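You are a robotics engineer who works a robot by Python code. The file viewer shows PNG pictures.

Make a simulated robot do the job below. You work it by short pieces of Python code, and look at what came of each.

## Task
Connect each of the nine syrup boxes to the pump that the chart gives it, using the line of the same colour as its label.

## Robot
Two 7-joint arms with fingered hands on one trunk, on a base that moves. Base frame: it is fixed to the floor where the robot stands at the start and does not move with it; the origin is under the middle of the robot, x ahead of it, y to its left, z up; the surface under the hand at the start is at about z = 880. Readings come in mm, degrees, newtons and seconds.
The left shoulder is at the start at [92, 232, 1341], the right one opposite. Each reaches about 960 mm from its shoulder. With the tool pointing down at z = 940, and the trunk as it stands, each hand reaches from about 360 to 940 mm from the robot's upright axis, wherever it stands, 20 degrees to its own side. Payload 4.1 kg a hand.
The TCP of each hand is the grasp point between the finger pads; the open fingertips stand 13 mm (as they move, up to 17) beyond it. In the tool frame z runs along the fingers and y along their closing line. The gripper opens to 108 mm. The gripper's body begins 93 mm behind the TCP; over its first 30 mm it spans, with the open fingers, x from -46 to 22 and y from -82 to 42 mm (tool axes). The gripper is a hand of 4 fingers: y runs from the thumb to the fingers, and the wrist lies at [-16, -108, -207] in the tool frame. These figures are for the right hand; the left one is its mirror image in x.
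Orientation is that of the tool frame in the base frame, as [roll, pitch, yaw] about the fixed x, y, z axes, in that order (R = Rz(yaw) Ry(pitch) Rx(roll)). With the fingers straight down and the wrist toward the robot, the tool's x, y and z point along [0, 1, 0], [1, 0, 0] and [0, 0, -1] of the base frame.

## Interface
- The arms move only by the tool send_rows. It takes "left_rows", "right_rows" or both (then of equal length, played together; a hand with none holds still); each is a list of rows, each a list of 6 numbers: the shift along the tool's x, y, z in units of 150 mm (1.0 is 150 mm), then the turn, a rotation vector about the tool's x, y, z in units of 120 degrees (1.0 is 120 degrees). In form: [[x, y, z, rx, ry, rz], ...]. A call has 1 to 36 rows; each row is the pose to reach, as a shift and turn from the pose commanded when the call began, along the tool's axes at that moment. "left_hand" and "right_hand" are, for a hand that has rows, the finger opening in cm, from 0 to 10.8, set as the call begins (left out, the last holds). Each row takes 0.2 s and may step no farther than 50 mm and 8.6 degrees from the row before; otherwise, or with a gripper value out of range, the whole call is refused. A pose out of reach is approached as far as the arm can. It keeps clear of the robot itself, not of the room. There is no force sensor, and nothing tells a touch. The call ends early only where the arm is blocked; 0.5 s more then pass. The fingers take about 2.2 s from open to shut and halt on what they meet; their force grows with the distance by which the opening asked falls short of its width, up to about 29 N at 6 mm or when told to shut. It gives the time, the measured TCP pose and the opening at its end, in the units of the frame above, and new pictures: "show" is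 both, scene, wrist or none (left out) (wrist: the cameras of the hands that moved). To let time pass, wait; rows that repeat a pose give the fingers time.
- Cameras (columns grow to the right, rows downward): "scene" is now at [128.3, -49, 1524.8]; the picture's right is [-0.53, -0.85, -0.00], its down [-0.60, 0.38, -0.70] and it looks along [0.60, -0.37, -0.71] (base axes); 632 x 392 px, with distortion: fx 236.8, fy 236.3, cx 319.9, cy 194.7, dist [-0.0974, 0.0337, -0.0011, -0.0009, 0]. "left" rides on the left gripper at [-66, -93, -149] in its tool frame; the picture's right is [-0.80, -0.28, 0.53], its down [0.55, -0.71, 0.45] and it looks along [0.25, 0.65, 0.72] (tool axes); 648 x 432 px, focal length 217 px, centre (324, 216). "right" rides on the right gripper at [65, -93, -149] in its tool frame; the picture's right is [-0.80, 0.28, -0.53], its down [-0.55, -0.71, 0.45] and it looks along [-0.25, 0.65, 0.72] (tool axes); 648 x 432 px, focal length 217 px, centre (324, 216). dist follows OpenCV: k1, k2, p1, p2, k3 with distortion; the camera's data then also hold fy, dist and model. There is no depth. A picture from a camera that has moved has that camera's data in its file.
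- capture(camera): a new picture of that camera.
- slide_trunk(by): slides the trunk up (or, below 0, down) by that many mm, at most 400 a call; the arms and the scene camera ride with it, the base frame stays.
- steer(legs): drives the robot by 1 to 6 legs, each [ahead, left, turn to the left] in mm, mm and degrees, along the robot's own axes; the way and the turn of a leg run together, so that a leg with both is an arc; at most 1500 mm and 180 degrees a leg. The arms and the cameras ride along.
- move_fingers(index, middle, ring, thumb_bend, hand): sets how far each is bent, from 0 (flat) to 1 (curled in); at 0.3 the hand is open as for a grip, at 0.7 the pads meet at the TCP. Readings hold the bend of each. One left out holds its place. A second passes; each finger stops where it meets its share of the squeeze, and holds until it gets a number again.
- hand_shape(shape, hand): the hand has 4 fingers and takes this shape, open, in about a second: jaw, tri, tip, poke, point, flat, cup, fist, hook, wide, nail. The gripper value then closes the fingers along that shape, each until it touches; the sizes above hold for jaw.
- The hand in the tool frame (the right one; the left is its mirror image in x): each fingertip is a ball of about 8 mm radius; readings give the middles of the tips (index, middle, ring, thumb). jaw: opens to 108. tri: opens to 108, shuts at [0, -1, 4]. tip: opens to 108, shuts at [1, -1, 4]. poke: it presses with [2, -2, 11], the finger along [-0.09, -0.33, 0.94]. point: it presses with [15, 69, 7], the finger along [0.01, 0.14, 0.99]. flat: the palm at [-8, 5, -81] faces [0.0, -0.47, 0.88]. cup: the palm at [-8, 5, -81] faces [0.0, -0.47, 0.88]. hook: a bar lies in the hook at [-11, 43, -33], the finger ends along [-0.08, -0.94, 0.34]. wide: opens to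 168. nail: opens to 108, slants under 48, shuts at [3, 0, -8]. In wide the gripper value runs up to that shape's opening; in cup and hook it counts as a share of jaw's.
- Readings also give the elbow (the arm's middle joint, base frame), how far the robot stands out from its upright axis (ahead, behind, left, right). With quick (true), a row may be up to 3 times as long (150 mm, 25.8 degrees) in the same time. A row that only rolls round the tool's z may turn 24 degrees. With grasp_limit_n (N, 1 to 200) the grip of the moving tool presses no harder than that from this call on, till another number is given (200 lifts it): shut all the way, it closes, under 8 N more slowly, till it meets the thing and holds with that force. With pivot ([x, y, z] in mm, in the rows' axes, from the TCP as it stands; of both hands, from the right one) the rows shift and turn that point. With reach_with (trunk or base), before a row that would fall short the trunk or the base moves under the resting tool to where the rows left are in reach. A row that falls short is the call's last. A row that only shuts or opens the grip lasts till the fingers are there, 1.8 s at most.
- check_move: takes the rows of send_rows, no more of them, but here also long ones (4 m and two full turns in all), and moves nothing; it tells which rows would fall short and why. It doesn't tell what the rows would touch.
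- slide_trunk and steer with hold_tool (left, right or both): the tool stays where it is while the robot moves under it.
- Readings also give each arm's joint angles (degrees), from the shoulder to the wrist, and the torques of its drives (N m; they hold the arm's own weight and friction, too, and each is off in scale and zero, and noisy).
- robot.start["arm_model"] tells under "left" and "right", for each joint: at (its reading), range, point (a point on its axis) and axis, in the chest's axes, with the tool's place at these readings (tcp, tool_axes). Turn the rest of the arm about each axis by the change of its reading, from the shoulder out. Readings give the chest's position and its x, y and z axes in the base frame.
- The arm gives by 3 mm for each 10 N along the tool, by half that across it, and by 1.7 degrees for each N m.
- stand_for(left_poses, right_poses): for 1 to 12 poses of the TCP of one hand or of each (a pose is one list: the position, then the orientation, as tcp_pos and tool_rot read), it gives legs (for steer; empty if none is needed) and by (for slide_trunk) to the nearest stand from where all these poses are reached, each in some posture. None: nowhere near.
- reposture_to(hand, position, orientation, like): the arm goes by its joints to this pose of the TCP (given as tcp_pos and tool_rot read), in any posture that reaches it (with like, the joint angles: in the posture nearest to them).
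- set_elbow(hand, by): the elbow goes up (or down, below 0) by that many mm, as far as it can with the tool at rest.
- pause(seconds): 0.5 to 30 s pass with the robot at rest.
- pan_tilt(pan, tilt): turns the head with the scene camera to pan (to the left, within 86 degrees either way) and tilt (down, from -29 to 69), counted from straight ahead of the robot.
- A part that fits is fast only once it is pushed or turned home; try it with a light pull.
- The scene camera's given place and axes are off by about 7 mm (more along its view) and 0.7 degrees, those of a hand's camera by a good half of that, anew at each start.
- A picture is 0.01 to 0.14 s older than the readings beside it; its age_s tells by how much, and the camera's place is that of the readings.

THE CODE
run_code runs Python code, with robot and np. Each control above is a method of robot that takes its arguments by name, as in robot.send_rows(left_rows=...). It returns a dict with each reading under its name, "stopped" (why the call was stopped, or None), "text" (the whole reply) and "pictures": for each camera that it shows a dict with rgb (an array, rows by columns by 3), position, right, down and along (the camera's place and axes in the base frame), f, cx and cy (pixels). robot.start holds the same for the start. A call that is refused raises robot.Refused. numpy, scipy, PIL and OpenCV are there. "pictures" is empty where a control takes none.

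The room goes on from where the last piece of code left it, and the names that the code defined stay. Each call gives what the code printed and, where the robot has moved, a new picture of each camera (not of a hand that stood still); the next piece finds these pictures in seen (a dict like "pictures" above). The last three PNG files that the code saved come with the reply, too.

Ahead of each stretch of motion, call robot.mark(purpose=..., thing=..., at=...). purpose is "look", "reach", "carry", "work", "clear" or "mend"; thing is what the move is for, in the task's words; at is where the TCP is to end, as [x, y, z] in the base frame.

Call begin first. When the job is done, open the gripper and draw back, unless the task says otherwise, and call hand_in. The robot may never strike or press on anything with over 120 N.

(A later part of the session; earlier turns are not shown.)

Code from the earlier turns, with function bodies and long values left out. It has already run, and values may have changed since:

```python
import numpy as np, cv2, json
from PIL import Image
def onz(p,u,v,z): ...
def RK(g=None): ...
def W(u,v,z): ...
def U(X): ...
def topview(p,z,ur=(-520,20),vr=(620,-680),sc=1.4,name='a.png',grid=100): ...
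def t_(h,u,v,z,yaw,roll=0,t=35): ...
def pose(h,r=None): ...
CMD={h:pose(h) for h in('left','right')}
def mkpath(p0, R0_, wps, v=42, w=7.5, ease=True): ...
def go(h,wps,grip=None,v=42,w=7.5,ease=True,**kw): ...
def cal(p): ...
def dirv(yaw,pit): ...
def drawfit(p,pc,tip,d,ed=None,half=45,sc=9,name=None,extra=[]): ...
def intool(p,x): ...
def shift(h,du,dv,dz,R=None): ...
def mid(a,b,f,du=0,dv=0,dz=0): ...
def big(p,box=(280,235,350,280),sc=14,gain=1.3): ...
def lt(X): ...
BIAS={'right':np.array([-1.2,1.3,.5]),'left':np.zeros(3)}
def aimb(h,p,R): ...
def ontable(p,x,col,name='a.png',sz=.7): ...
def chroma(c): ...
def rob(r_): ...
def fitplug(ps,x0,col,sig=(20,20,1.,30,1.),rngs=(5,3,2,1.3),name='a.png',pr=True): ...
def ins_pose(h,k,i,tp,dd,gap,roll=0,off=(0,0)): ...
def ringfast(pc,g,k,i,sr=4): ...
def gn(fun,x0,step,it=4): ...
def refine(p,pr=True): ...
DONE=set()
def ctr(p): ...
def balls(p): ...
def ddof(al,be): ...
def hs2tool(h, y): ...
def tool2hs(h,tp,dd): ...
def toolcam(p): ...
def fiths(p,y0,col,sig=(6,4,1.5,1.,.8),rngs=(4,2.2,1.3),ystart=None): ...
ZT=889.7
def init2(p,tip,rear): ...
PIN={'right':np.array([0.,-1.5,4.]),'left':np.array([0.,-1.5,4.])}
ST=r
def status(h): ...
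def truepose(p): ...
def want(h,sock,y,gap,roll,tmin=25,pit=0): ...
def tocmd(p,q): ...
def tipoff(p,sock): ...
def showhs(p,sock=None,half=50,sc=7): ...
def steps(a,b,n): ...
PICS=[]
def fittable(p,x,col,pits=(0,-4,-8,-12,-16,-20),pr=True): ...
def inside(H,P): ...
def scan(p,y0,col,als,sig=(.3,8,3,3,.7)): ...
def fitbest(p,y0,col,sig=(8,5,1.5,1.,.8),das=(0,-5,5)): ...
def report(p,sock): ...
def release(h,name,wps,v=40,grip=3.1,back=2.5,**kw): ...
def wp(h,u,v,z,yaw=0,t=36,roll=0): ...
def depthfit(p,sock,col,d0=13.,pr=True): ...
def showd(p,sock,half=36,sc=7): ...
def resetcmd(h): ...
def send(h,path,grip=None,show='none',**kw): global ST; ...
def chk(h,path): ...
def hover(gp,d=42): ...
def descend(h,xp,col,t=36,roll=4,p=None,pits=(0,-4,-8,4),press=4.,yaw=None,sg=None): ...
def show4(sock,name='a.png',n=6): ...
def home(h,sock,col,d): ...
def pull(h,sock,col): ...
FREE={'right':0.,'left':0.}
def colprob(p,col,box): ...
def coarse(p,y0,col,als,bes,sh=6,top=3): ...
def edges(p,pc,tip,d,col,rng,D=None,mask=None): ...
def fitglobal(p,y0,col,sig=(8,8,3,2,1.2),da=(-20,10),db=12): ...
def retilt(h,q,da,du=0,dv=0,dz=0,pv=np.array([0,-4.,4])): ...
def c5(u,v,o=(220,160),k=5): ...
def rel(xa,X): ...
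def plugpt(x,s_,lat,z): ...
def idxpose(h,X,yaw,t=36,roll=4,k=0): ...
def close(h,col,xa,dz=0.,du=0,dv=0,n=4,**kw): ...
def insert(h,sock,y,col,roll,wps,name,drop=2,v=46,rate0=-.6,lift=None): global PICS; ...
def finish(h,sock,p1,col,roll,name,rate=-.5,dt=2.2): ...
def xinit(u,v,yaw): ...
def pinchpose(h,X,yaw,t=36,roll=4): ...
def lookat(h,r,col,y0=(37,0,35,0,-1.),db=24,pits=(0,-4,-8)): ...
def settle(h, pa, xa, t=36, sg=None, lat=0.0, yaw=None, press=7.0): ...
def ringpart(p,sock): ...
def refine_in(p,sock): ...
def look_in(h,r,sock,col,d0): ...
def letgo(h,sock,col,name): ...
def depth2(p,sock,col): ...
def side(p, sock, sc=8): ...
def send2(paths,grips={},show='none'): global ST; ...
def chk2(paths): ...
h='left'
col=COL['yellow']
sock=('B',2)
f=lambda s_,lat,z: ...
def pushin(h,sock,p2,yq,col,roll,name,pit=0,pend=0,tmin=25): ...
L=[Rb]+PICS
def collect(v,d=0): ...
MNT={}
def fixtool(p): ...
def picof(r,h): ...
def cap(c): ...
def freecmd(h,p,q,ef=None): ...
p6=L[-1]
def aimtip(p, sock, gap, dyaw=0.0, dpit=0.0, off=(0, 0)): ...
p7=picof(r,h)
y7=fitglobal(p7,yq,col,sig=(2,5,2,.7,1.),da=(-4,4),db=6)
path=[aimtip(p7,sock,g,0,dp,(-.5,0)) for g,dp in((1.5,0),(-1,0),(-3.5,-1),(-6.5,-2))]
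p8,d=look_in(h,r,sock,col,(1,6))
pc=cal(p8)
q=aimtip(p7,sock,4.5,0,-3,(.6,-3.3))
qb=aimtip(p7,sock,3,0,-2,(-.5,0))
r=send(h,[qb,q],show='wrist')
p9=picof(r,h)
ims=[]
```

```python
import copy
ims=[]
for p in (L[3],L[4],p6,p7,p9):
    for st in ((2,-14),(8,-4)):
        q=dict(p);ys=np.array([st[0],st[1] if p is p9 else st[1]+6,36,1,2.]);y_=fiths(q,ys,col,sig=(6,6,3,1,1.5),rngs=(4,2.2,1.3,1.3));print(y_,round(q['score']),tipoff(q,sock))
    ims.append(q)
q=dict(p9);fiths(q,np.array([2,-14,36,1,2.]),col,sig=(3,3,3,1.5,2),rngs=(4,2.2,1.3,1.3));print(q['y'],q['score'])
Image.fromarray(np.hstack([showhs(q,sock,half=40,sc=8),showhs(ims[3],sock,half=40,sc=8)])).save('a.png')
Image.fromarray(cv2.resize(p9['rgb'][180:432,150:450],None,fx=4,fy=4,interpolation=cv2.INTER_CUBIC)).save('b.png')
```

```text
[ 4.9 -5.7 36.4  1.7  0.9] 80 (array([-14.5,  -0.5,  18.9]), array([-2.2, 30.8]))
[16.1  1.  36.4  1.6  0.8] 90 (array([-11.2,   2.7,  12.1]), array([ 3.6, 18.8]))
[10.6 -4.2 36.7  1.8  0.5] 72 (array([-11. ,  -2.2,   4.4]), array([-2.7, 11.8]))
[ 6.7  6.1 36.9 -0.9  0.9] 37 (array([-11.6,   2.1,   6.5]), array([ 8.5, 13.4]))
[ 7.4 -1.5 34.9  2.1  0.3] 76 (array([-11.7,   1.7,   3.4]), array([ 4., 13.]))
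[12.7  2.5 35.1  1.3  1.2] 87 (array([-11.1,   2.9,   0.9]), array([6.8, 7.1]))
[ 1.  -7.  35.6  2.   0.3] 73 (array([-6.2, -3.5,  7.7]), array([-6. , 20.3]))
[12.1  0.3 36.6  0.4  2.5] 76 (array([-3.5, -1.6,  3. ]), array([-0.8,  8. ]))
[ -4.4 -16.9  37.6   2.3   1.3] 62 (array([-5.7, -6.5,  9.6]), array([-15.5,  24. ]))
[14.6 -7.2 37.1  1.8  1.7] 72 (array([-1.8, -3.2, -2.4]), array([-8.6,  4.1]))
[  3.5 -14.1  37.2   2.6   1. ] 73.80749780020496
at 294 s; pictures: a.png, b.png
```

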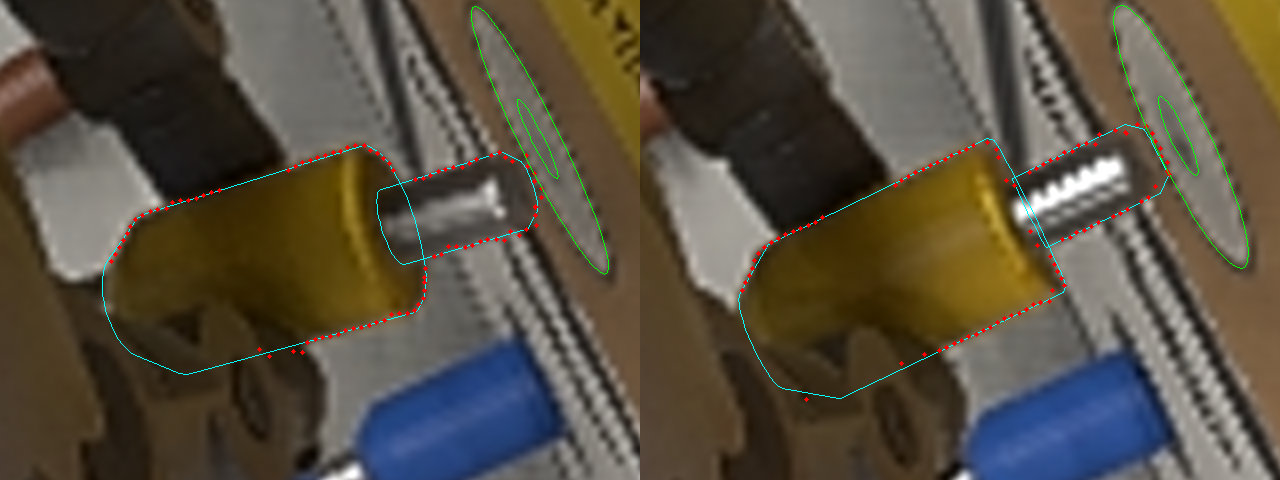

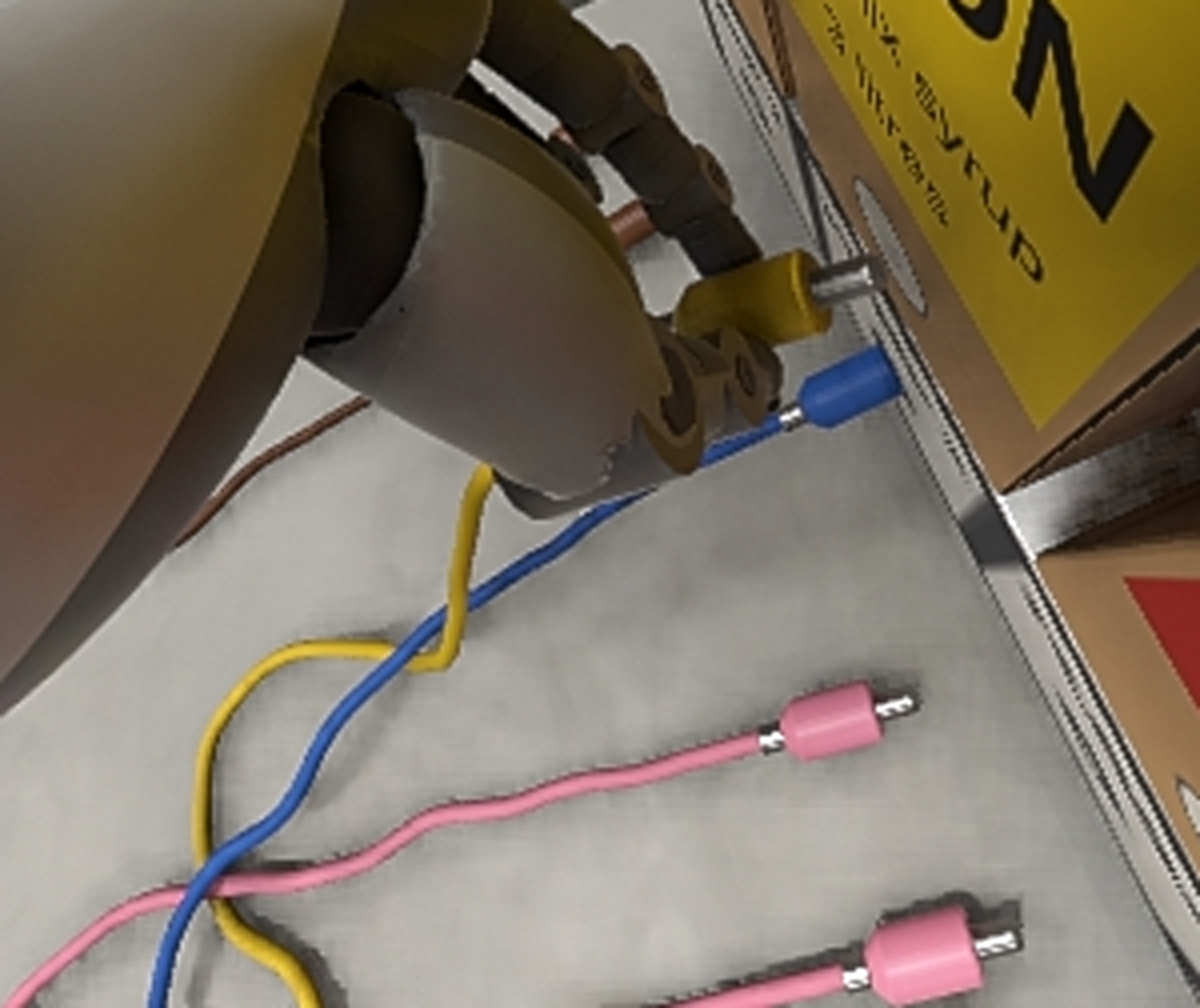

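```python
wps=[wp(h,-75,345,1040,-2,22,9),wp(h,-100,378,950,-2,32,5),wp(h,-98,386,905,-2,36,3),aimb(h,*wp(h,-95,386,892.5,-2,36,3))]
robot.mark(purpose='mend',thing='yellow line',at=list(map(float,wps[-1][0])))
r=go(h,wps,v=30,show='wrist');status(h)
pa,xa=lookat(h,r,col,y0=(34,-6,36,0,0),pits=(8,4,0,-4))
Image.fromarray(cv2.resize(pa['rgb'][130:432,100:500],None,fx=3,fy=3,interpolation=cv2.INTER_CUBIC)).save('b.png')
```

```text
l 9 rows err [ 0.3 -0.7  2.3] open 16.4 q [ 47  17 -72  86   4 -98 160]
pinch [-93.9 385.3 893.2] [[-1.2, 12.9, 3.0], [9.0, -2.4, -63.9], [27.9, -4.4, -71.3], [0.4, -14.0, 1.5]] [26.39, 1.67, 6.37, 8.63, -2.01, -0.3, -0.2] t 296.9
[(8, 76), (4, 69), (0, 67), (-4, 56)]
plug [-59.9 393.6 895.3   8.2   8. ] in hand [27.1  9.9 33.4  3.  -0.2]
at 297 s; pictures: scene, left, a.png, b.png
```

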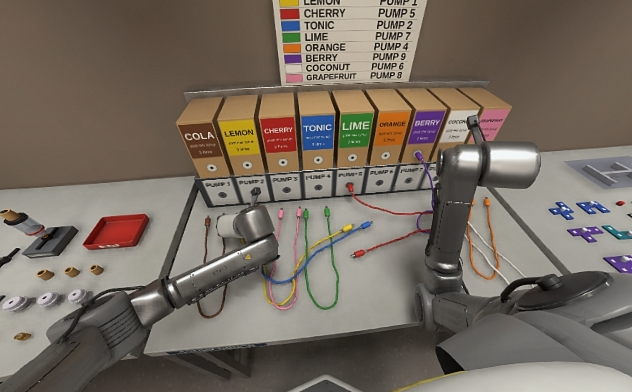

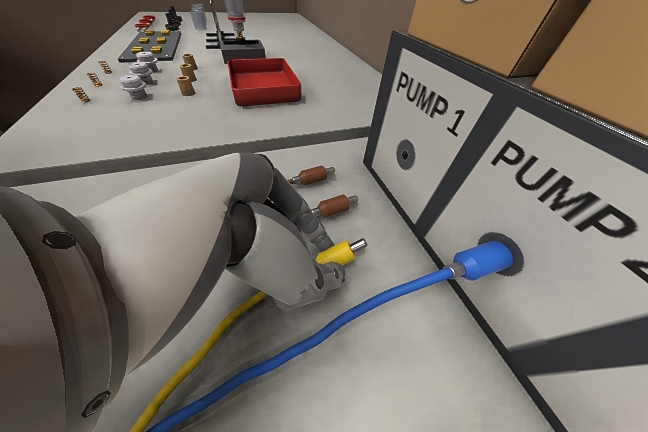

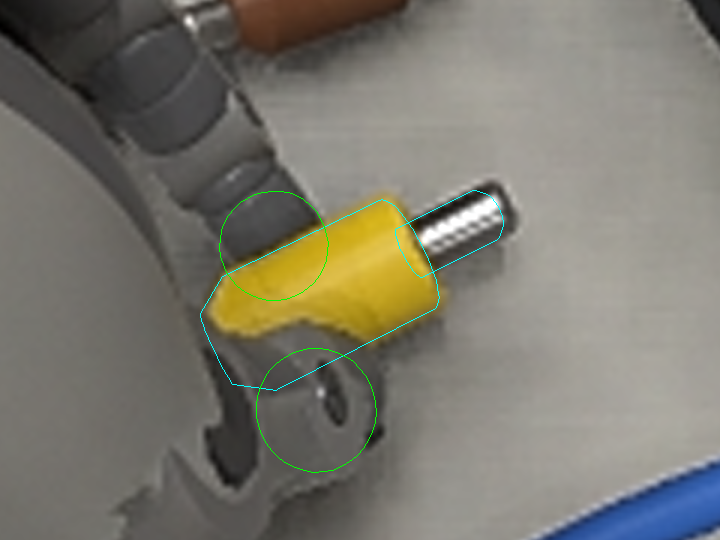

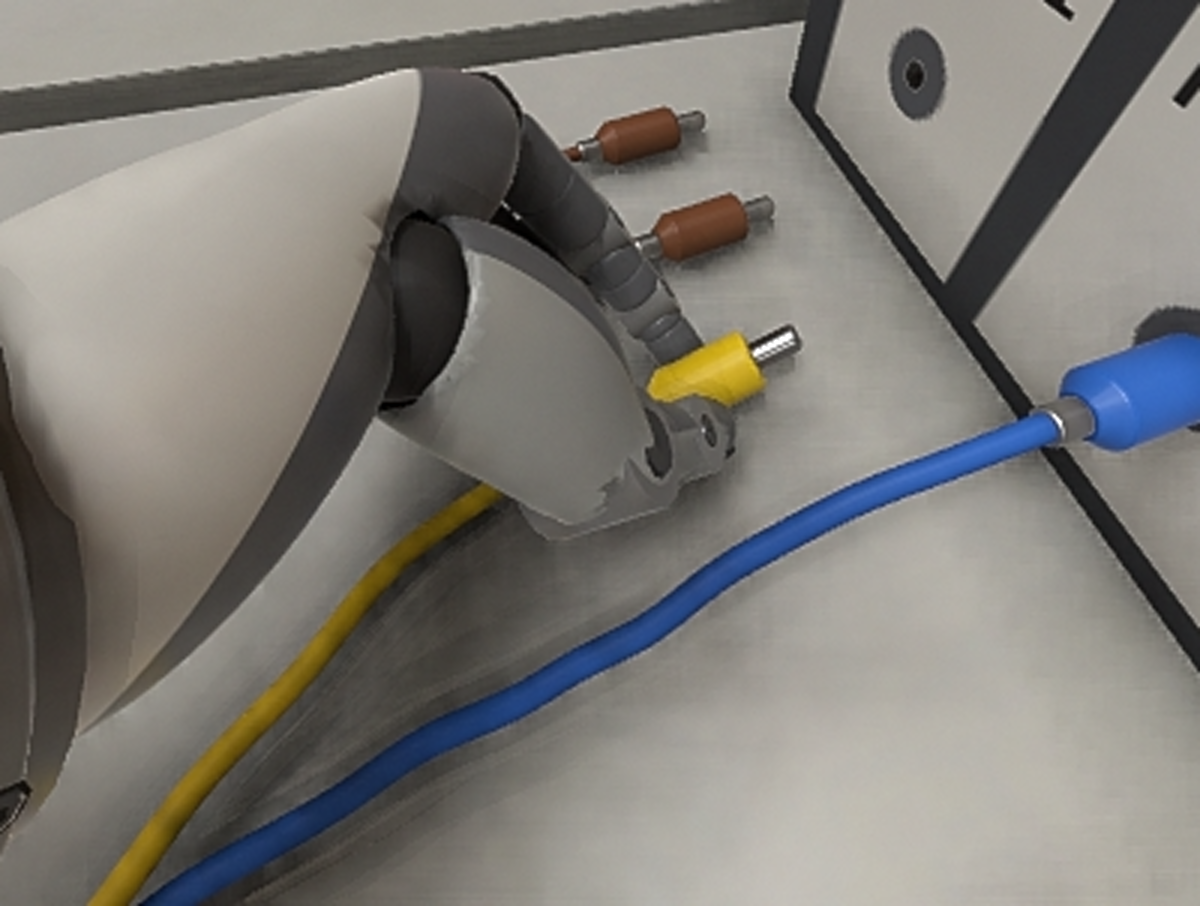

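```python
import time
r=send(h,[shift(h,-.5,0,0),shift(h,-1,0,.5),shift(h,-1,0,.5)],grip=2.7,show='wrist');status(h)
pa,xa=lookat(h,r,col,y0=(36,0,35,0,-3),pits=(4,0,-4))
q=dict(L[1]);t0=time.time();refine(q);t1=time.time();y_=fiths(q,np.array([36,-1,35,1,2.]),col,(8,8,3,1,1.2));t2=time.time();print(y_,q['score'],t1-t0,t2-t1)
y_=fitglobal(q,np.array([36,-1,35,1,2.]),col,sig=(8,8,3,1,1.2),da=(-20,8));t3=time.time();print(y_,t3-t2)
chk_t=time.time();mkpath(*CMD[h],[shift(h,3,3,3)],v=6);print(time.time()-chk_t)
```

```text
l 3 rows err [-0.8 -2.   0.9] open 26.5 q [ 45  17 -70  86   2 -98 158]
pinch [-96.  384.  892.3] [[-0.1, 21.1, 4.3], [10.4, -4.2, -53.5], [27.0, -6.7, -60.1], [1.4, -21.9, 3.6]] [27.68, 0.8, 7.05, 8.29, -2.21, -0.2, -0.2] t 298.6
[(4, 66), (0, 69), (-4, 70)]
plug [-59.7 405.5 888.6  29.6  -4. ] in hand [38.8 32.1 41.  -1.4  0.3]
sockets P3 B1 B2 B3 v [0.58, 0.47, 0.19, -0.08, 0.07, -0.03]
[36.5  0.6 35.3  1.2  1.9] 83.62881742033039 0.06504416465759277 0.1007087230682373
[36.5  0.2 35.4  1.4  1.9] 0.4808340072631836
0.0074176788330078125
at 299 s; pictures: scene, left, a.png
```

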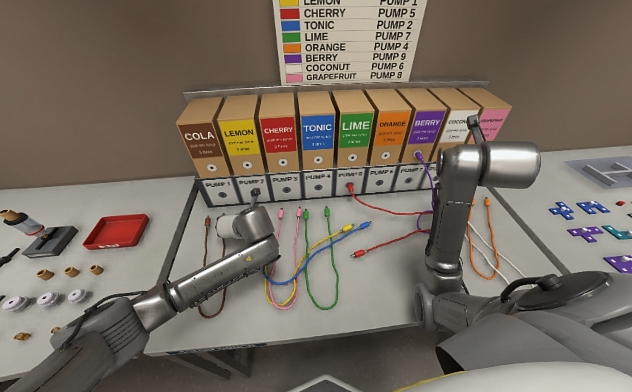

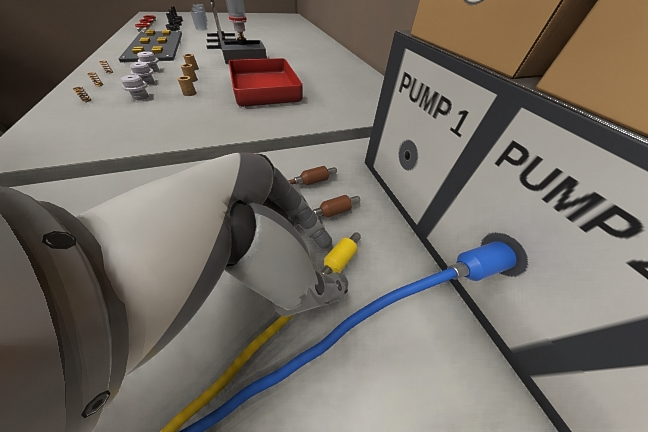

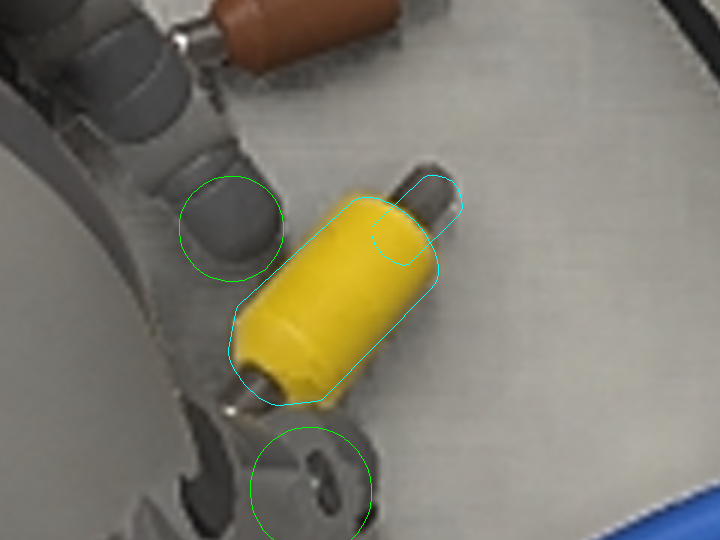

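```python
xa=fittable(pa,xa+[0,1,0,4,0],col,pits=(0,-4));print(xa)
xu=xa.copy()
for yaw in(20,30):
    X=plugpt(xu,36,0,893);print(U(X),t_(h,*U(X),yaw,3,36))
    q=freecmd(h,pa,pinchpose(h,X,yaw,36,3));chk(h,mkpath(*CMD[h],[q],v=10));print('cam',U(q[0]+q[1]@MNT[h][0]))
Image.fromarray(drawfit(pa,cal(pa),W(*xa[:3]),dirv(*xa[3:]),half=60,sc=6,extra=balls(pa))).save('a.png')
```

```text
[(0, 101), (-4, 94)]
[-60.4 407.4 889.7  33.4   0. ]
[-90.4 387.6 893. ] [ 34 -18 -20  56 -48 -92 142] e0 m5
5 every row is in reach
cam [ -97.1  296.6 1060.1]
[-90.4 387.6 893. ] [ 40 -21 -15  47 -49 -96 152] e0 m2
7 every row is in reach
cam [ -81.4  296.7 1060.1]
at 299 s; pictures: scene, a.png
```

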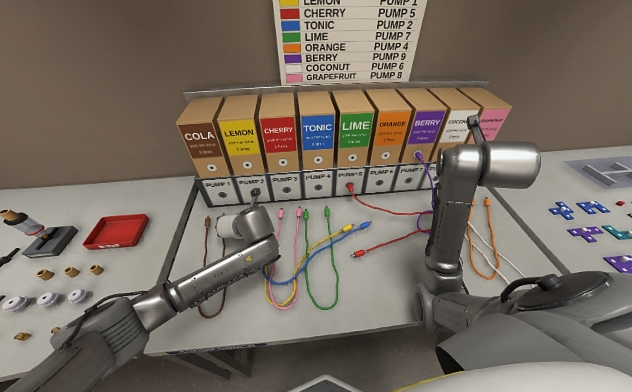

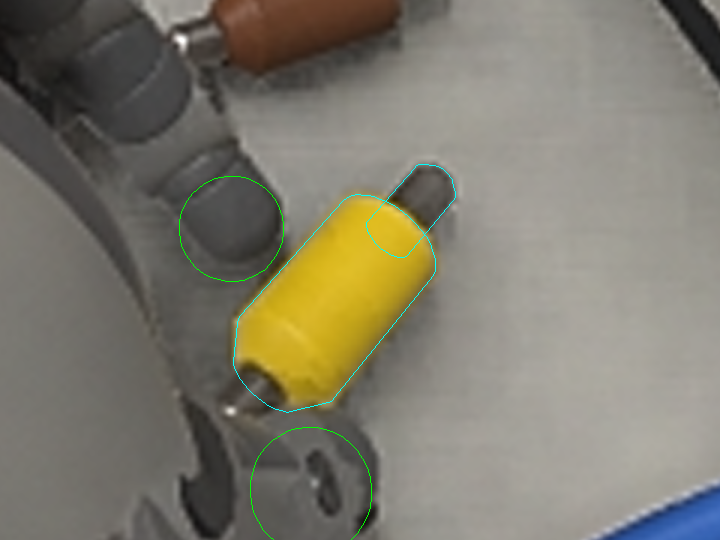

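```python
f=lambda s_,lat,z,yaw=31:freecmd(h,pa,pinchpose(h,plugpt(xu,s_,lat,z),yaw,36,3.3))
path=mkpath(*CMD[h],[f(38,0,895,15),f(37,0,894)],v=10,w=8)+[f(37,0,891.5),f(37,0,888),f(37,0,886)]
robot.mark(purpose='reach',thing='yellow line',at=list(map(float,path[-1][0])))
r=send(h,path,grip=2.8,show='wrist');status(h)
pa,xa=lookat(h,r,col,y0=(36,3,37,0,-1),pits=(0,-4))
print(U(truepose(pa)[0]+truepose(pa)[1]@PIN[h]))
```

```text
l 9 rows err [-2.4 -0.5  4.5] open 28.9 q [  48   -2  -56   59   -1 -112  172]
pinch [-93.5 385.4 890.1] [[-0.6, 21.4, 4.2], [9.4, -3.8, -51.2], [26.8, -7.4, -59.4], [1.4, -21.9, 3.6]] [22.62, -5.09, 4.63, 7.8, 0.28, 0.42, -0.45] t 300.8
[(0, 107), (-4, 105)]
plug [-60.6 407.6 889.7  34.   -0.1] in hand [35.8  3.1 37.5 -1.1 -0.5]
[-91.5 386.3 890.3]
at 301 s; pictures: scene, left, a.png
```

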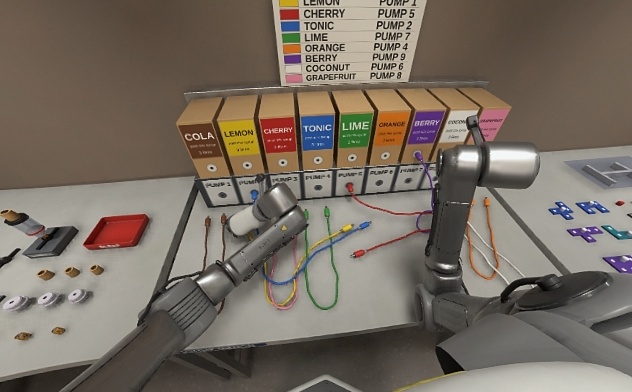

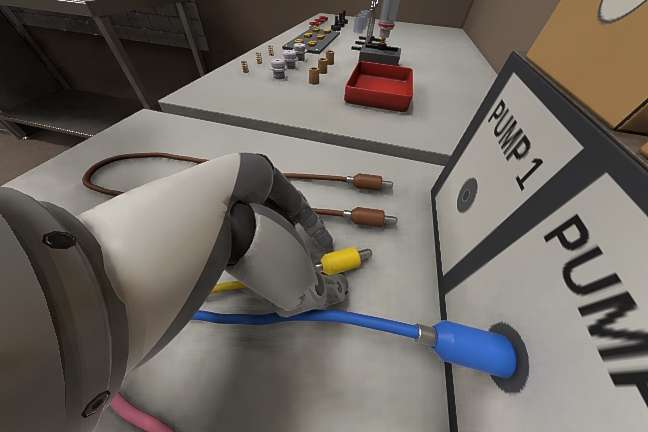

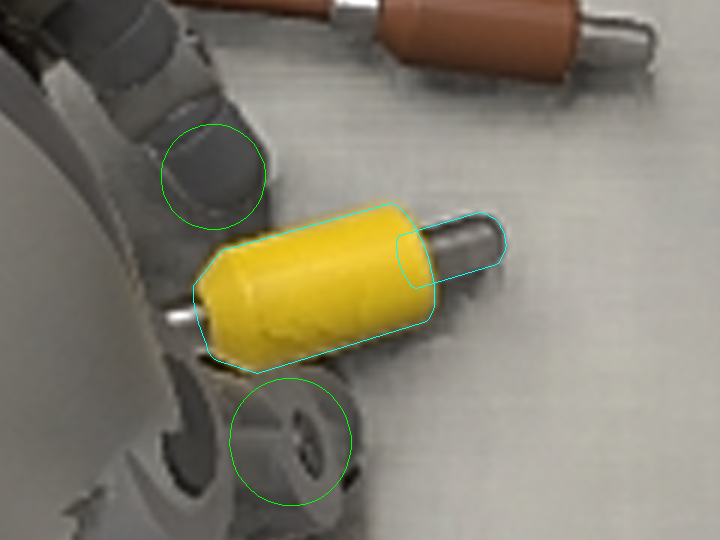

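```python
def infit(p,y0,col,wide=True):
    sg=(8,6,3,1.,1.) if wide else (2.5,2.5,1.5,.8,.7)
    y=fiths(p,y0,col,sg);p['alts']=[(int(p['score']),round(float(y[0]),1))]
    if p['score']<70 or abs(y[0]-y0[0])>6: y=fitglobal(p,y0,col,sig=(8,6,3,1.,1.),da=(-20,8))
    return y
def feed(h,sock,p,col,name,rate=0.):
    o,an=tipoff(p,sock);ay=-np.clip(an[0],-4,4);ap=-np.clip(an[1]+rate,-3,3);dz=-.62*rate
    g0=-o[0];gs=[g for g in(6,) if g0-g>3]+[3,.5,-2,-5,-8.5]
    f=lambda g:aimtip(p,sock,g,ay,ap,(0,dz))
    robot.mark(purpose='work',thing=name,at=list(map(float,f(-14.5)[0])))
    r=send(h,[f(g) for g in gs],show='wrist');DONE.add(sock);p3,d=look_in(h,r,sock,col,(1,7))
    if d<3.5 or p3['dscore']<22:
        DONE.discard(sock);robot.mark(purpose='mend',thing=name,at=list(map(float,f(7)[0])))
        r=send(h,[f(0),f(7)],show='wrist');q=picof(r,h);refine(q);infit(q,p['y'],col);PICS.append(q);report(q,sock);return False
    return home(h,sock,col,d)
def lineup(h,sock,p1,col,roll,name,amin=24):
    o,an=tipoff(p1,sock)
    if np.hypot(*o[1:])>3.5 or np.abs(an).max()>5.5:
        q=tocmd(p1,want(h,sock,p1['y']-[.7,0,0,0,0],7,roll))
        r=send(h,mkpath(*CMD[h],[q],v=7,w=4,ease=False),show='wrist');p2=picof(r,h);refine(p2);infit(p2,p1['y'],col,False);PICS.append(p2);report(p2,sock)
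        if r['stopped'] or p2['score']<45 or p2['y'][0]<amin or np.abs(tipoff(p2,sock)[0][1:]).max()>4.5: return False
        p1=p2
    return feed(h,sock,p1,col,name,.7)
def insert(h,sock,y,col,roll,wps,name,drop=2,v=40,lift=None,gap=12,amin=24):
    global PICS
    PICS=[];yq=y-[drop,0,0,0,0];pre=aimb(h,*want(h,sock,yq,gap,roll))
    robot.mark(purpose='carry',thing=name,at=list(map(float,pre[0])))
    r=go(h,([lift] if lift is not None else [])+wps+[pre],v=v,show='wrist');p1=picof(r,h);refine(p1);FREE[h]=((pose(h)[0]-CMD[h][0])@RK()[1])[0]*.5+BIAS[h][0]*.5
    y2=infit(p1,yq,col);PICS.append(p1);report(p1,sock);print('   tips',p1['tips'][[0,3]].tolist())
    if r['stopped'] or p1['score']<50 or y2[0]<amin: return False
    return lineup(h,sock,p1,col,roll,name,amin)
def close(h,col,xa,dz=0.,du=0,dv=0,back=0.,n=4,**kw):
    b=-back*np.array([np.cos(np.radians(xa[3])),np.sin(np.radians(xa[3]))])
    q=shift(h,du+b[0],dv+b[1],dz);r=send(h,[q]*n,grip=0,show='wrist',**kw);status(h)
    p=picof(r,h);refine(p,False);y0=tool2hs(h,*intool(p,xa));y0[3]=p['tips'][[0,3]].mean(0)[1]+(.7 if h=='left' else -.3);y0[1]=0
    y=fitglobal(p,y0,col,sig=(2,8,3,1.2,.5),da=(0,0));p['hrel']=y[4]+p['tips'][[0,3],2].mean()*.8-3.2;print('in hand',y,p['alts'],'hrel',round(p['hrel'],1))
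    Image.fromarray(showhs(p,half=40,sc=7)).save('b.png');return p,y
BIAS['left']=np.array([-1.2,-.8,.8])
Rb,y=close(h,col,xa,dz=-1.5,back=1.)
roll=6
if -1.9<y[4]<1.6 and 33<y[2]<39 and abs(y[1])<8:
    wps=[wp(h,-95,372,985,18,36,4),wp(h,-78,345,1048,3,35,roll)]
    ok=insert(h,sock,y,col,roll,wps,'yellow line',lift=shift(h,0,0,25),v=34);print(ok);show4(sock)
```

```text
l 4 rows err [-1.9 -0.6  5. ] open 15.6 q [  48   -2  -57   58   -1 -112  172]
pinch [-93.9 384.8 889.1] [[-2.1, 14.0, 3.7], [10.0, -3.7, -53.9], [26.5, -6.6, -61.6], [-0.2, -14.9, 2.8]] [19.31, -3.03, 3.97, 6.61, 0.92, 0.23, -0.58] t 302.0
in hand [37.9 -0.1 39.2  2.5  0.4] [(66, 37.9)] hrel -0.2
at 302 s; pictures: scene, left, b.png
```

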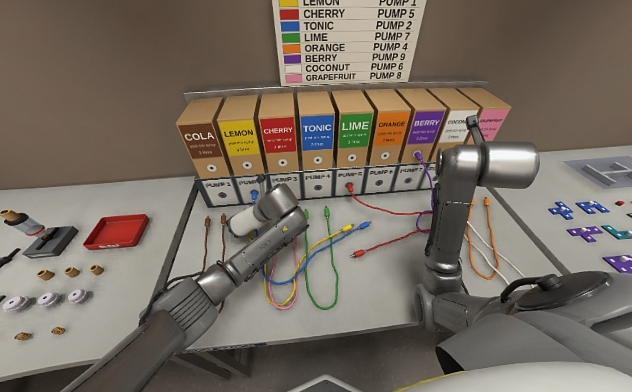

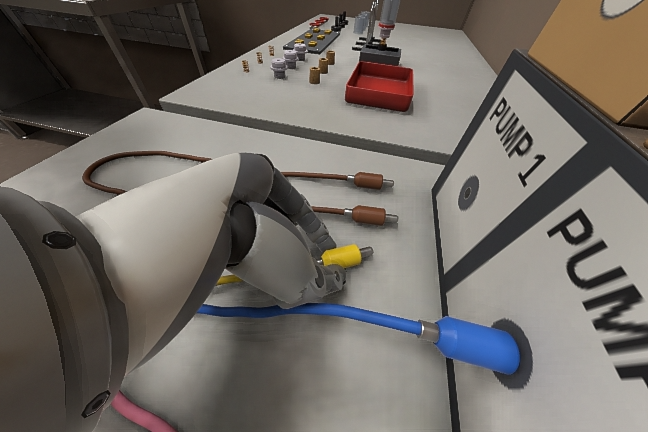

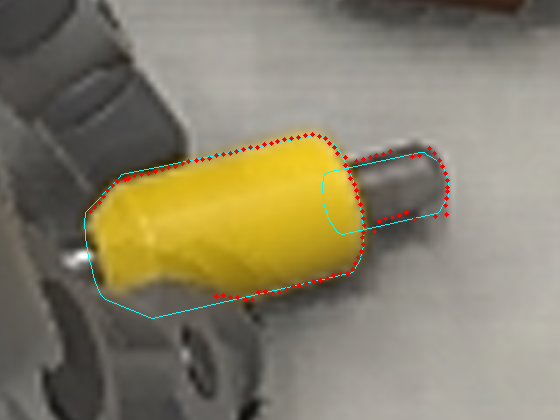

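```python
rr_=robot.capture(camera='left');ST2=rr_
p=rr_['pictures']['left'];p['cam']=h;p['tool']=pose(h);p['tips']=np.array(rr_.get('left_fingertips',ST['left_fingertips']));p['cmd']=CMD[h];p['t']=ST['time_s'];fixtool(p);refine(p,False)
print(list(rr_.keys()),p['tips'])
xb=fittable(p,xa,col,pits=(2,0,-2));print(xb,tool2hs(h,*intool(p,xb)))
y=fiths(p,tool2hs(h,*intool(p,xb)),col,(3,4,3,1,.7));print(y,p['score'])
Image.fromarray(showhs(p,half=40,sc=9)).save('b.png')
```

```text
['stopped', 'text', 'taken', 'pictures'] [[ -2.1  14.    3.7]
 [ 10.   -3.7 -53.9]
 [ 26.5  -6.6 -61.6]
 [ -0.2 -14.9   2.8]]
[(2, 91), (0, 96), (-2, 96)]
[-60.4 407.8 889.2  32.1  -1.9] [38.   1.1 38.4  0.8  2.2]
[37.2  0.7 38.4  0.8  2.2] 98.44984553997327
at 302 s; pictures: b.png
```

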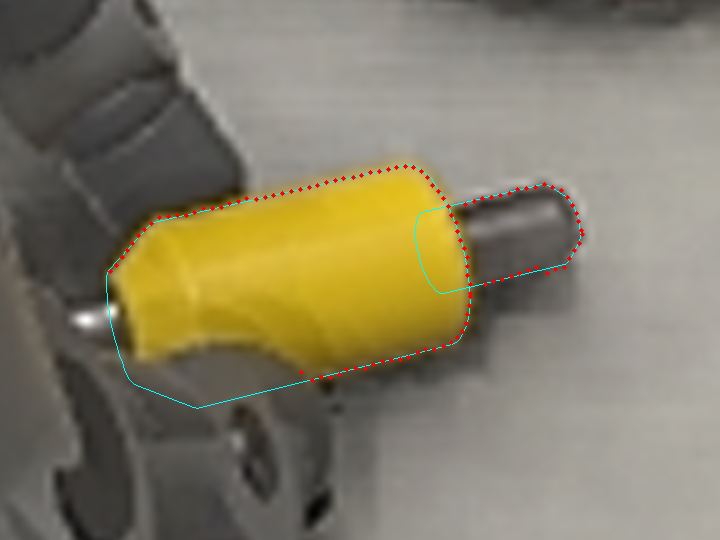

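```python
xa=xb.copy();xa[2]=ZT;xa[4]=0
a=shift(h,1.2,.7,5.5);b=shift(h,1.8,1.1,4.2)
robot.mark(purpose='mend',thing='yellow line',at=list(map(float,b[0])))
r=send(h,[a,b],grip=2.2,show='wrist');status(h)
pa,xa=lookat(h,r,col,y0=(36,2,37,0,-1),pits=(0,-3))
print(U(truepose(pa)[0]+truepose(pa)[1]@PIN[h]))
```

```text
l 2 rows err [-2.   0.5  2. ] open 22.0 q [  48   -2  -56   59   -1 -112  172]
pinch [-92.2 387.  890.2] [[-1.9, 14.4, 3.5], [8.8, -4.5, -54.0], [27.4, -7.7, -61.6], [0.0, -16.9, 1.1]] [26.29, -1.91, 3.91, 8.91, -1.75, -0.43, -0.21] t 303.0
[(0, 94), (-3, 94)]
plug [-59.3 407.9 888.9  31.4  -2.9] in hand [38.6  0.6 38.1  0.7  1.5]
[-90.7 386.1 889.5]
at 303 s; pictures: scene, left, a.png
```

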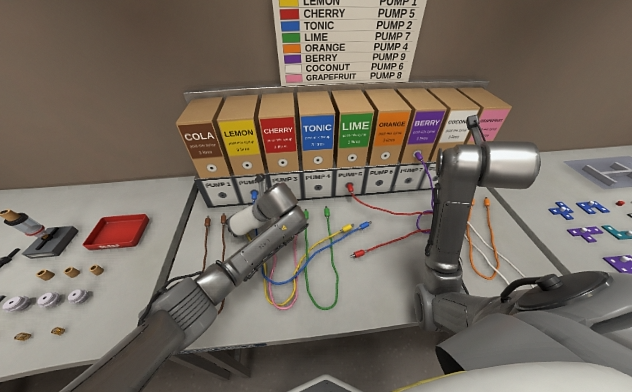

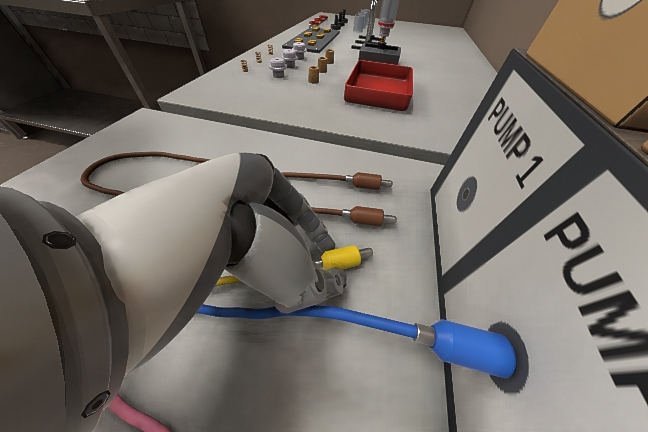

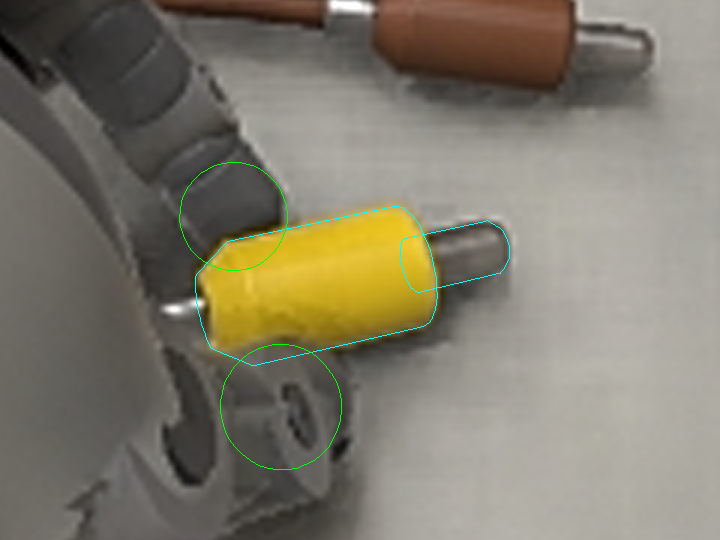

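```python
b=shift(h,2,1.2,.6)
r=send(h,[CMD[h],mid(CMD[h],b,.5),b],grip=2.7,show='wrist');status(h)
pa,xa=lookat(h,r,col,y0=(36,2,36,0,-1),pits=(0,-3))
print(U(truepose(pa)[0]+truepose(pa)[1]@PIN[h]))
yy=tool2hs(h,*intool(pa,xa))
if 34<yy[2]<38 and abs(yy[1])<7:
    Rb,y=close(h,col,xa,dz=-.5,n=5)
    xb=fittable(Rb,xa,col,pits=(2,0,-2));print(xb,tool2hs(h,*intool(Rb,xb)),U(truepose(Rb)[0]+truepose(Rb)[1]@PIN[h]))
```

```text
l 3 rows err [-0.9 -1.   2.1] open 29.0 q [  48   -2  -56   58   -1 -112  172]
pinch [-89.1 386.8 890.9] [[-0.9, 19.9, 4.4], [8.8, -4.5, -54.0], [27.4, -7.7, -61.6], [1.3, -19.4, 2.3]] [27.7, -2.64, 4.72, 8.49, -1.89, -0.51, -0.38] t 304.1
[(0, 71), (-3, 77)]
plug [-59.  406.2 888.9  28.8  -2.9] in hand [38.7 -2.  34.   0.4  1.5]
[-87.8 388.1 889.2]
at 304 s; pictures: scene, left, a.png
```

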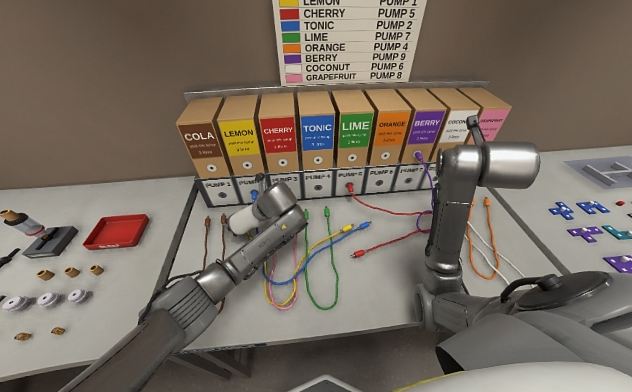

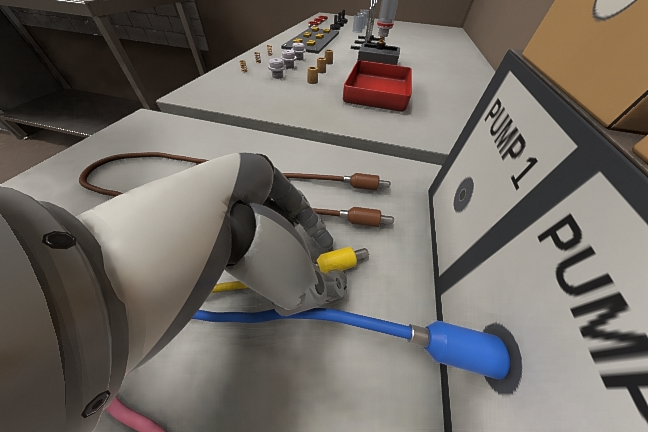

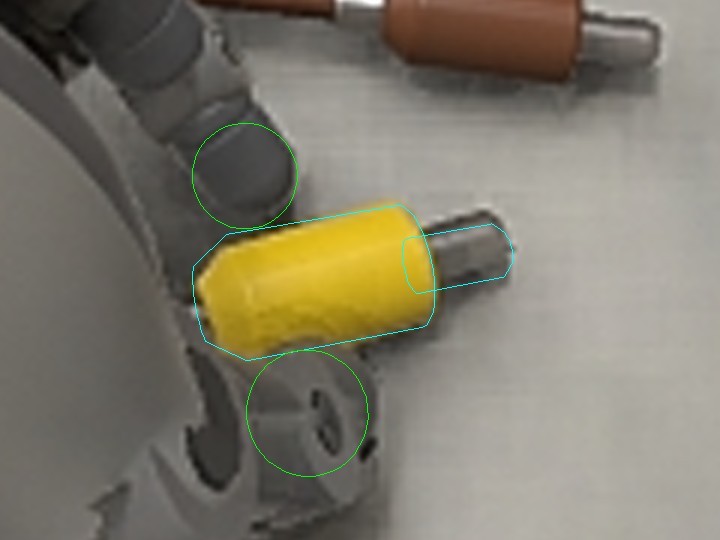

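```python
xa=fittable(pa,xa+[0,1.5,0,4,0],col,pits=(0,));print(xa,tool2hs(h,*intool(pa,xa)))
robot.mark(purpose='reach',thing='yellow line',at=list(map(float,CMD[h][0])))
Rb,y=close(h,col,xa,dz=0,back=2.,n=5)
xb=fittable(Rb,xa,col,pits=(2,0,-2));print(xb,tool2hs(h,*intool(Rb,xb)),U(truepose(Rb)[0]+truepose(Rb)[1]@PIN[h]))
print(fiths(dict(Rb),y,col,(3,4,3,10,10)))
```

```text
[(0, 90)]
[-59.9 408.  889.7  33.2   0. ] [35.5  2.2 34.2 -0.2  0.5]
l 5 rows err [-0.1 -0.7  1.3] open 15.4 q [  48   -2  -56   58   -1 -112  172]
pinch [-89.9 385.9 890.1] [[-0.3, 13.7, 4.1], [9.2, -3.7, -56.4], [26.8, -7.7, -64.3], [-0.7, -13.4, 3.4]] [27.07, -1.91, 3.66, 7.83, -1.49, -0.39, -0.33] t 305.6
in hand [37.2  0.7 35.2  1.9  0.2] [(77, 37.2)] hrel -0.0
[(2, 88), (0, 92), (-2, 94)]
[-63.3 408.  889.2  33.3  -1.9] [37.5  2.3 34.6  0.7  1.5] [-91. 387. 889.]
[36.4  1.4 35.4  2.  -0.5]
at 306 s; pictures: scene, left, b.png
```

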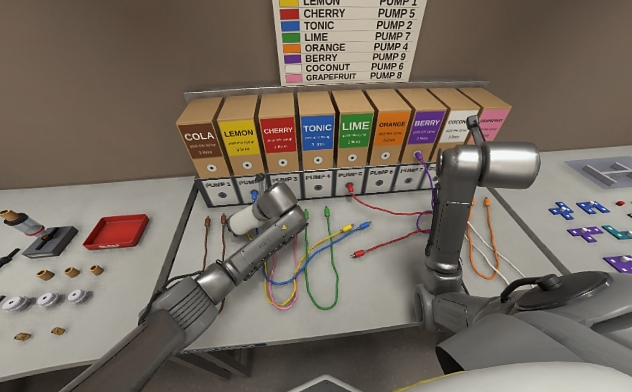

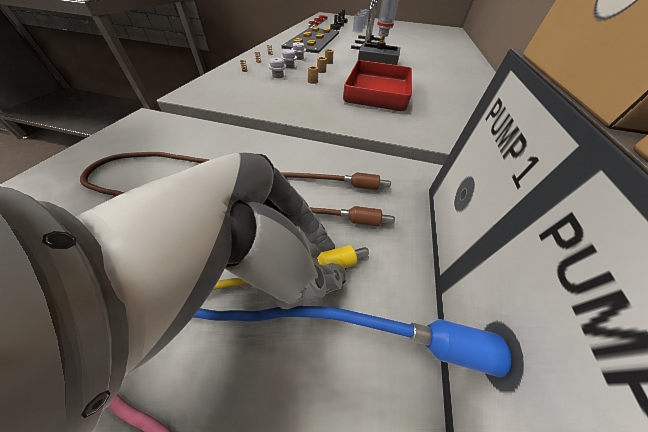

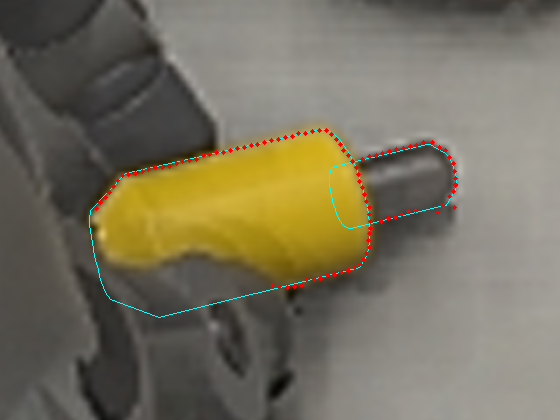

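```python
y=np.array([36.8,1.5,35,1.1,.9]);roll=6
wps=[wp(h,-95,372,985,18,36,4),wp(h,-75,345,1048,3,35,roll)]
ok=insert(h,sock,y,col,roll,wps,'yellow line',lift=shift(h,0,0,25),v=36,drop=1.5);print(ok);show4(sock)
```

```text
l 8 rows err [-2.1 -1.5  2.2] open 14.3 q [  51   -1  -42   82  -10 -110  132]
sockets P3 B1 B2 B3 v [0.58, -0.09, 0.41, -0.02, 0.05, -0.05]
t 307.6 y [30.2  2.2 35.2  0.1  0.2] score [(76, 37.0), (79, 30.6), (85, 30.2)] tip off [-11.7  -1.4   3.3] [1.4 5. ]
   tips [[-1.0, 12.0, 2.5], [0.2, -14.8, 1.5]]
l 2 rows err [-2.7 -1.5  1.1] open 15.2 q [  54   -1  -41   79   -5 -112  129]
sockets P3 B1 B2 B3 v [0.11, 0.59, -0.64, -0.11, 0.08, 0.04]
t 309.5 y [21.8  2.3 35.6  0.4 -0.7] score [(89, 21.8), (82, 15.1), (68, 24.2)] tip off [-7.8  0.8  2.5] [0.6 7.4]
False
at 310 s; pictures: scene, left, a.png
```

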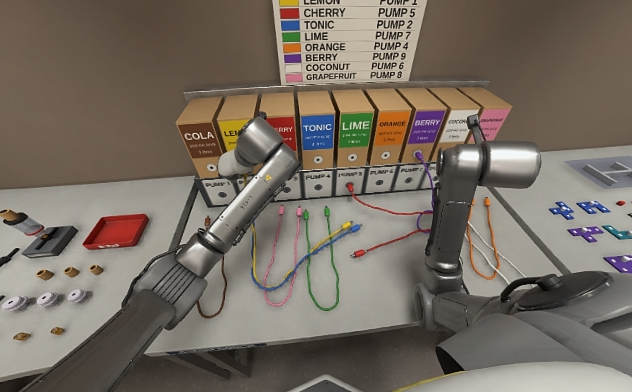

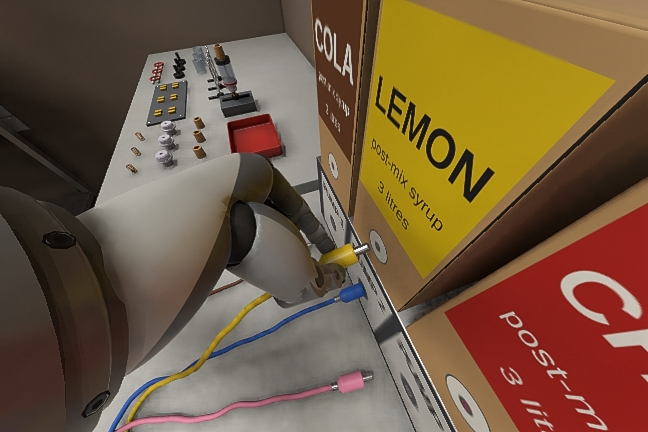

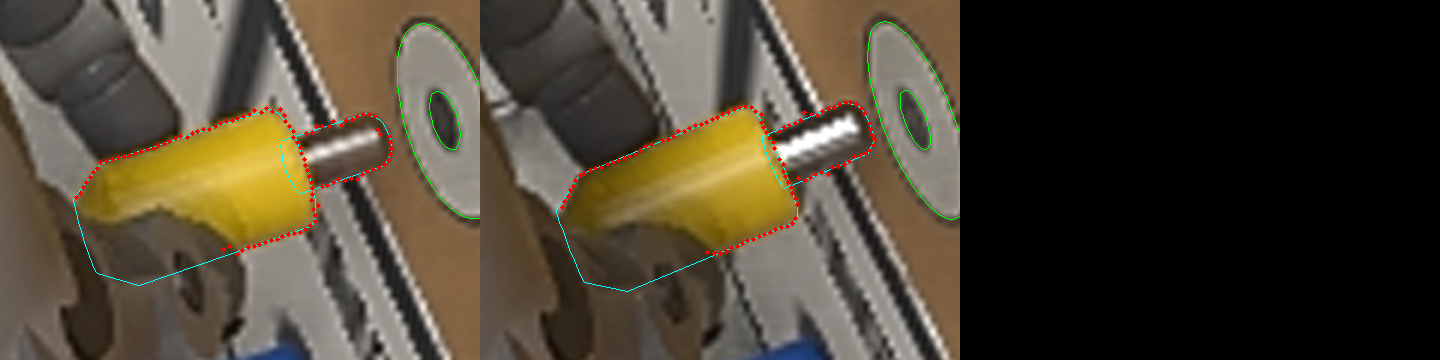

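```python
def zoomrow(ps,name='b.png'):
    ims=[]
    for p in ps:
        x0,y0,x1,y1=(334,230,376,272) if p['cam']=='left' else (272,230,314,272);sc=10
        im=cv2.resize(p['rgb'][y0:y1,x0:x1],None,fx=sc,fy=sc,interpolation=cv2.INTER_LANCZOS4);ims.append((255*(im/255.)**.6).astype(np.uint8))
    Image.fromarray(np.hstack(ims)).save(name)
def bfit(p,y0,sb=1.2):
    best=None
    for da in(0,-4,-8):
        q=dict(p);y_=fiths(q,y0,col,(15,sb,2,.7,.8),ystart=y0+[da,0,0,0,0])
        if best is None or q['score']>best['score']: best=q
    p.update(best);p['alts']=[round(p['score'])];return p['y']
p2=PICS[-1];p3=cap(h);refine(p3,False);y3=bfit(p3,p2['y']-[3,0,0,0,0]);PICS.append(p3);report(p3,sock)
roll=13
if y3[0]>11:
    q=tocmd(p3,want(h,sock,y3-[1,0,0,0,0],5.5,roll,tmin=5,pit=3))
    r=send(h,mkpath(*CMD[h],[q],v=9,w=5,ease=False),show='wrist');p4=picof(r,h);refine(p4,False);y4=bfit(p4,y3);PICS.append(p4);report(p4,sock);print(p4['tips'][[0,3]])
    o,an=tipoff(p4,sock)
    if p4['score']>65 and abs(y4[0]-y3[0])<3.5 and np.hypot(*o[1:])<3.5:
        ok=feed(h,sock,p4,col,'yellow line',1.2);print(ok)
show4(sock);zoomrow(PICS[-4:])
```

```text
t 309.6 y [10.   2.5 37.7  0.8 -0.4] score [11] tip off [-7.6  2.7 11. ] [ 2.3 19.1]
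at 313 s; pictures: a.png, b.png
```

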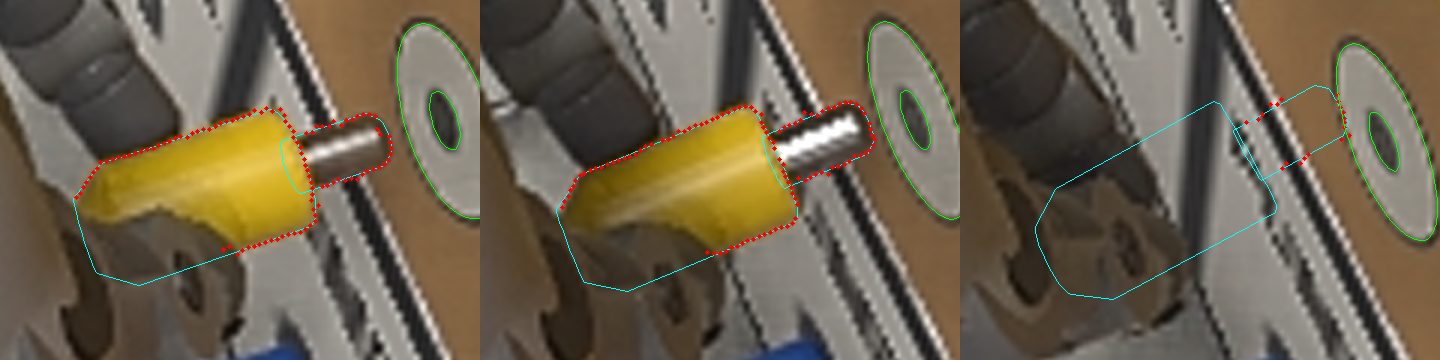

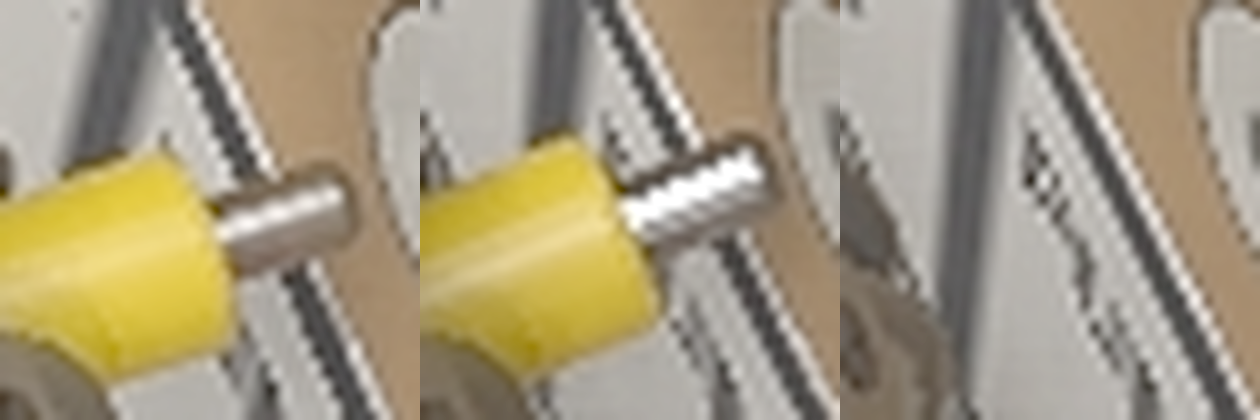

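```python
ps=cap('scene');pl=cap('left');refine(pl)
Image.fromarray(cv2.resize(pl['rgb'],None,fx=2,fy=2,interpolation=cv2.INTER_CUBIC)).save('b.png')
topview(cal(ps),ZT,ur=(-470,20),vr=(600,-300),name='a.png',sc=1.5);
topview(cal(pl),ZT,ur=(-400,20),vr=(560,60),name='c.png',sc=2.2,grid=50);
```

```text
sockets P3 B1 B2 B3 v [-0.04, 0.52, -0.83, -0.07, 0.07, 0.04]
at 315 s; pictures: b.png, a.png, c.png
```

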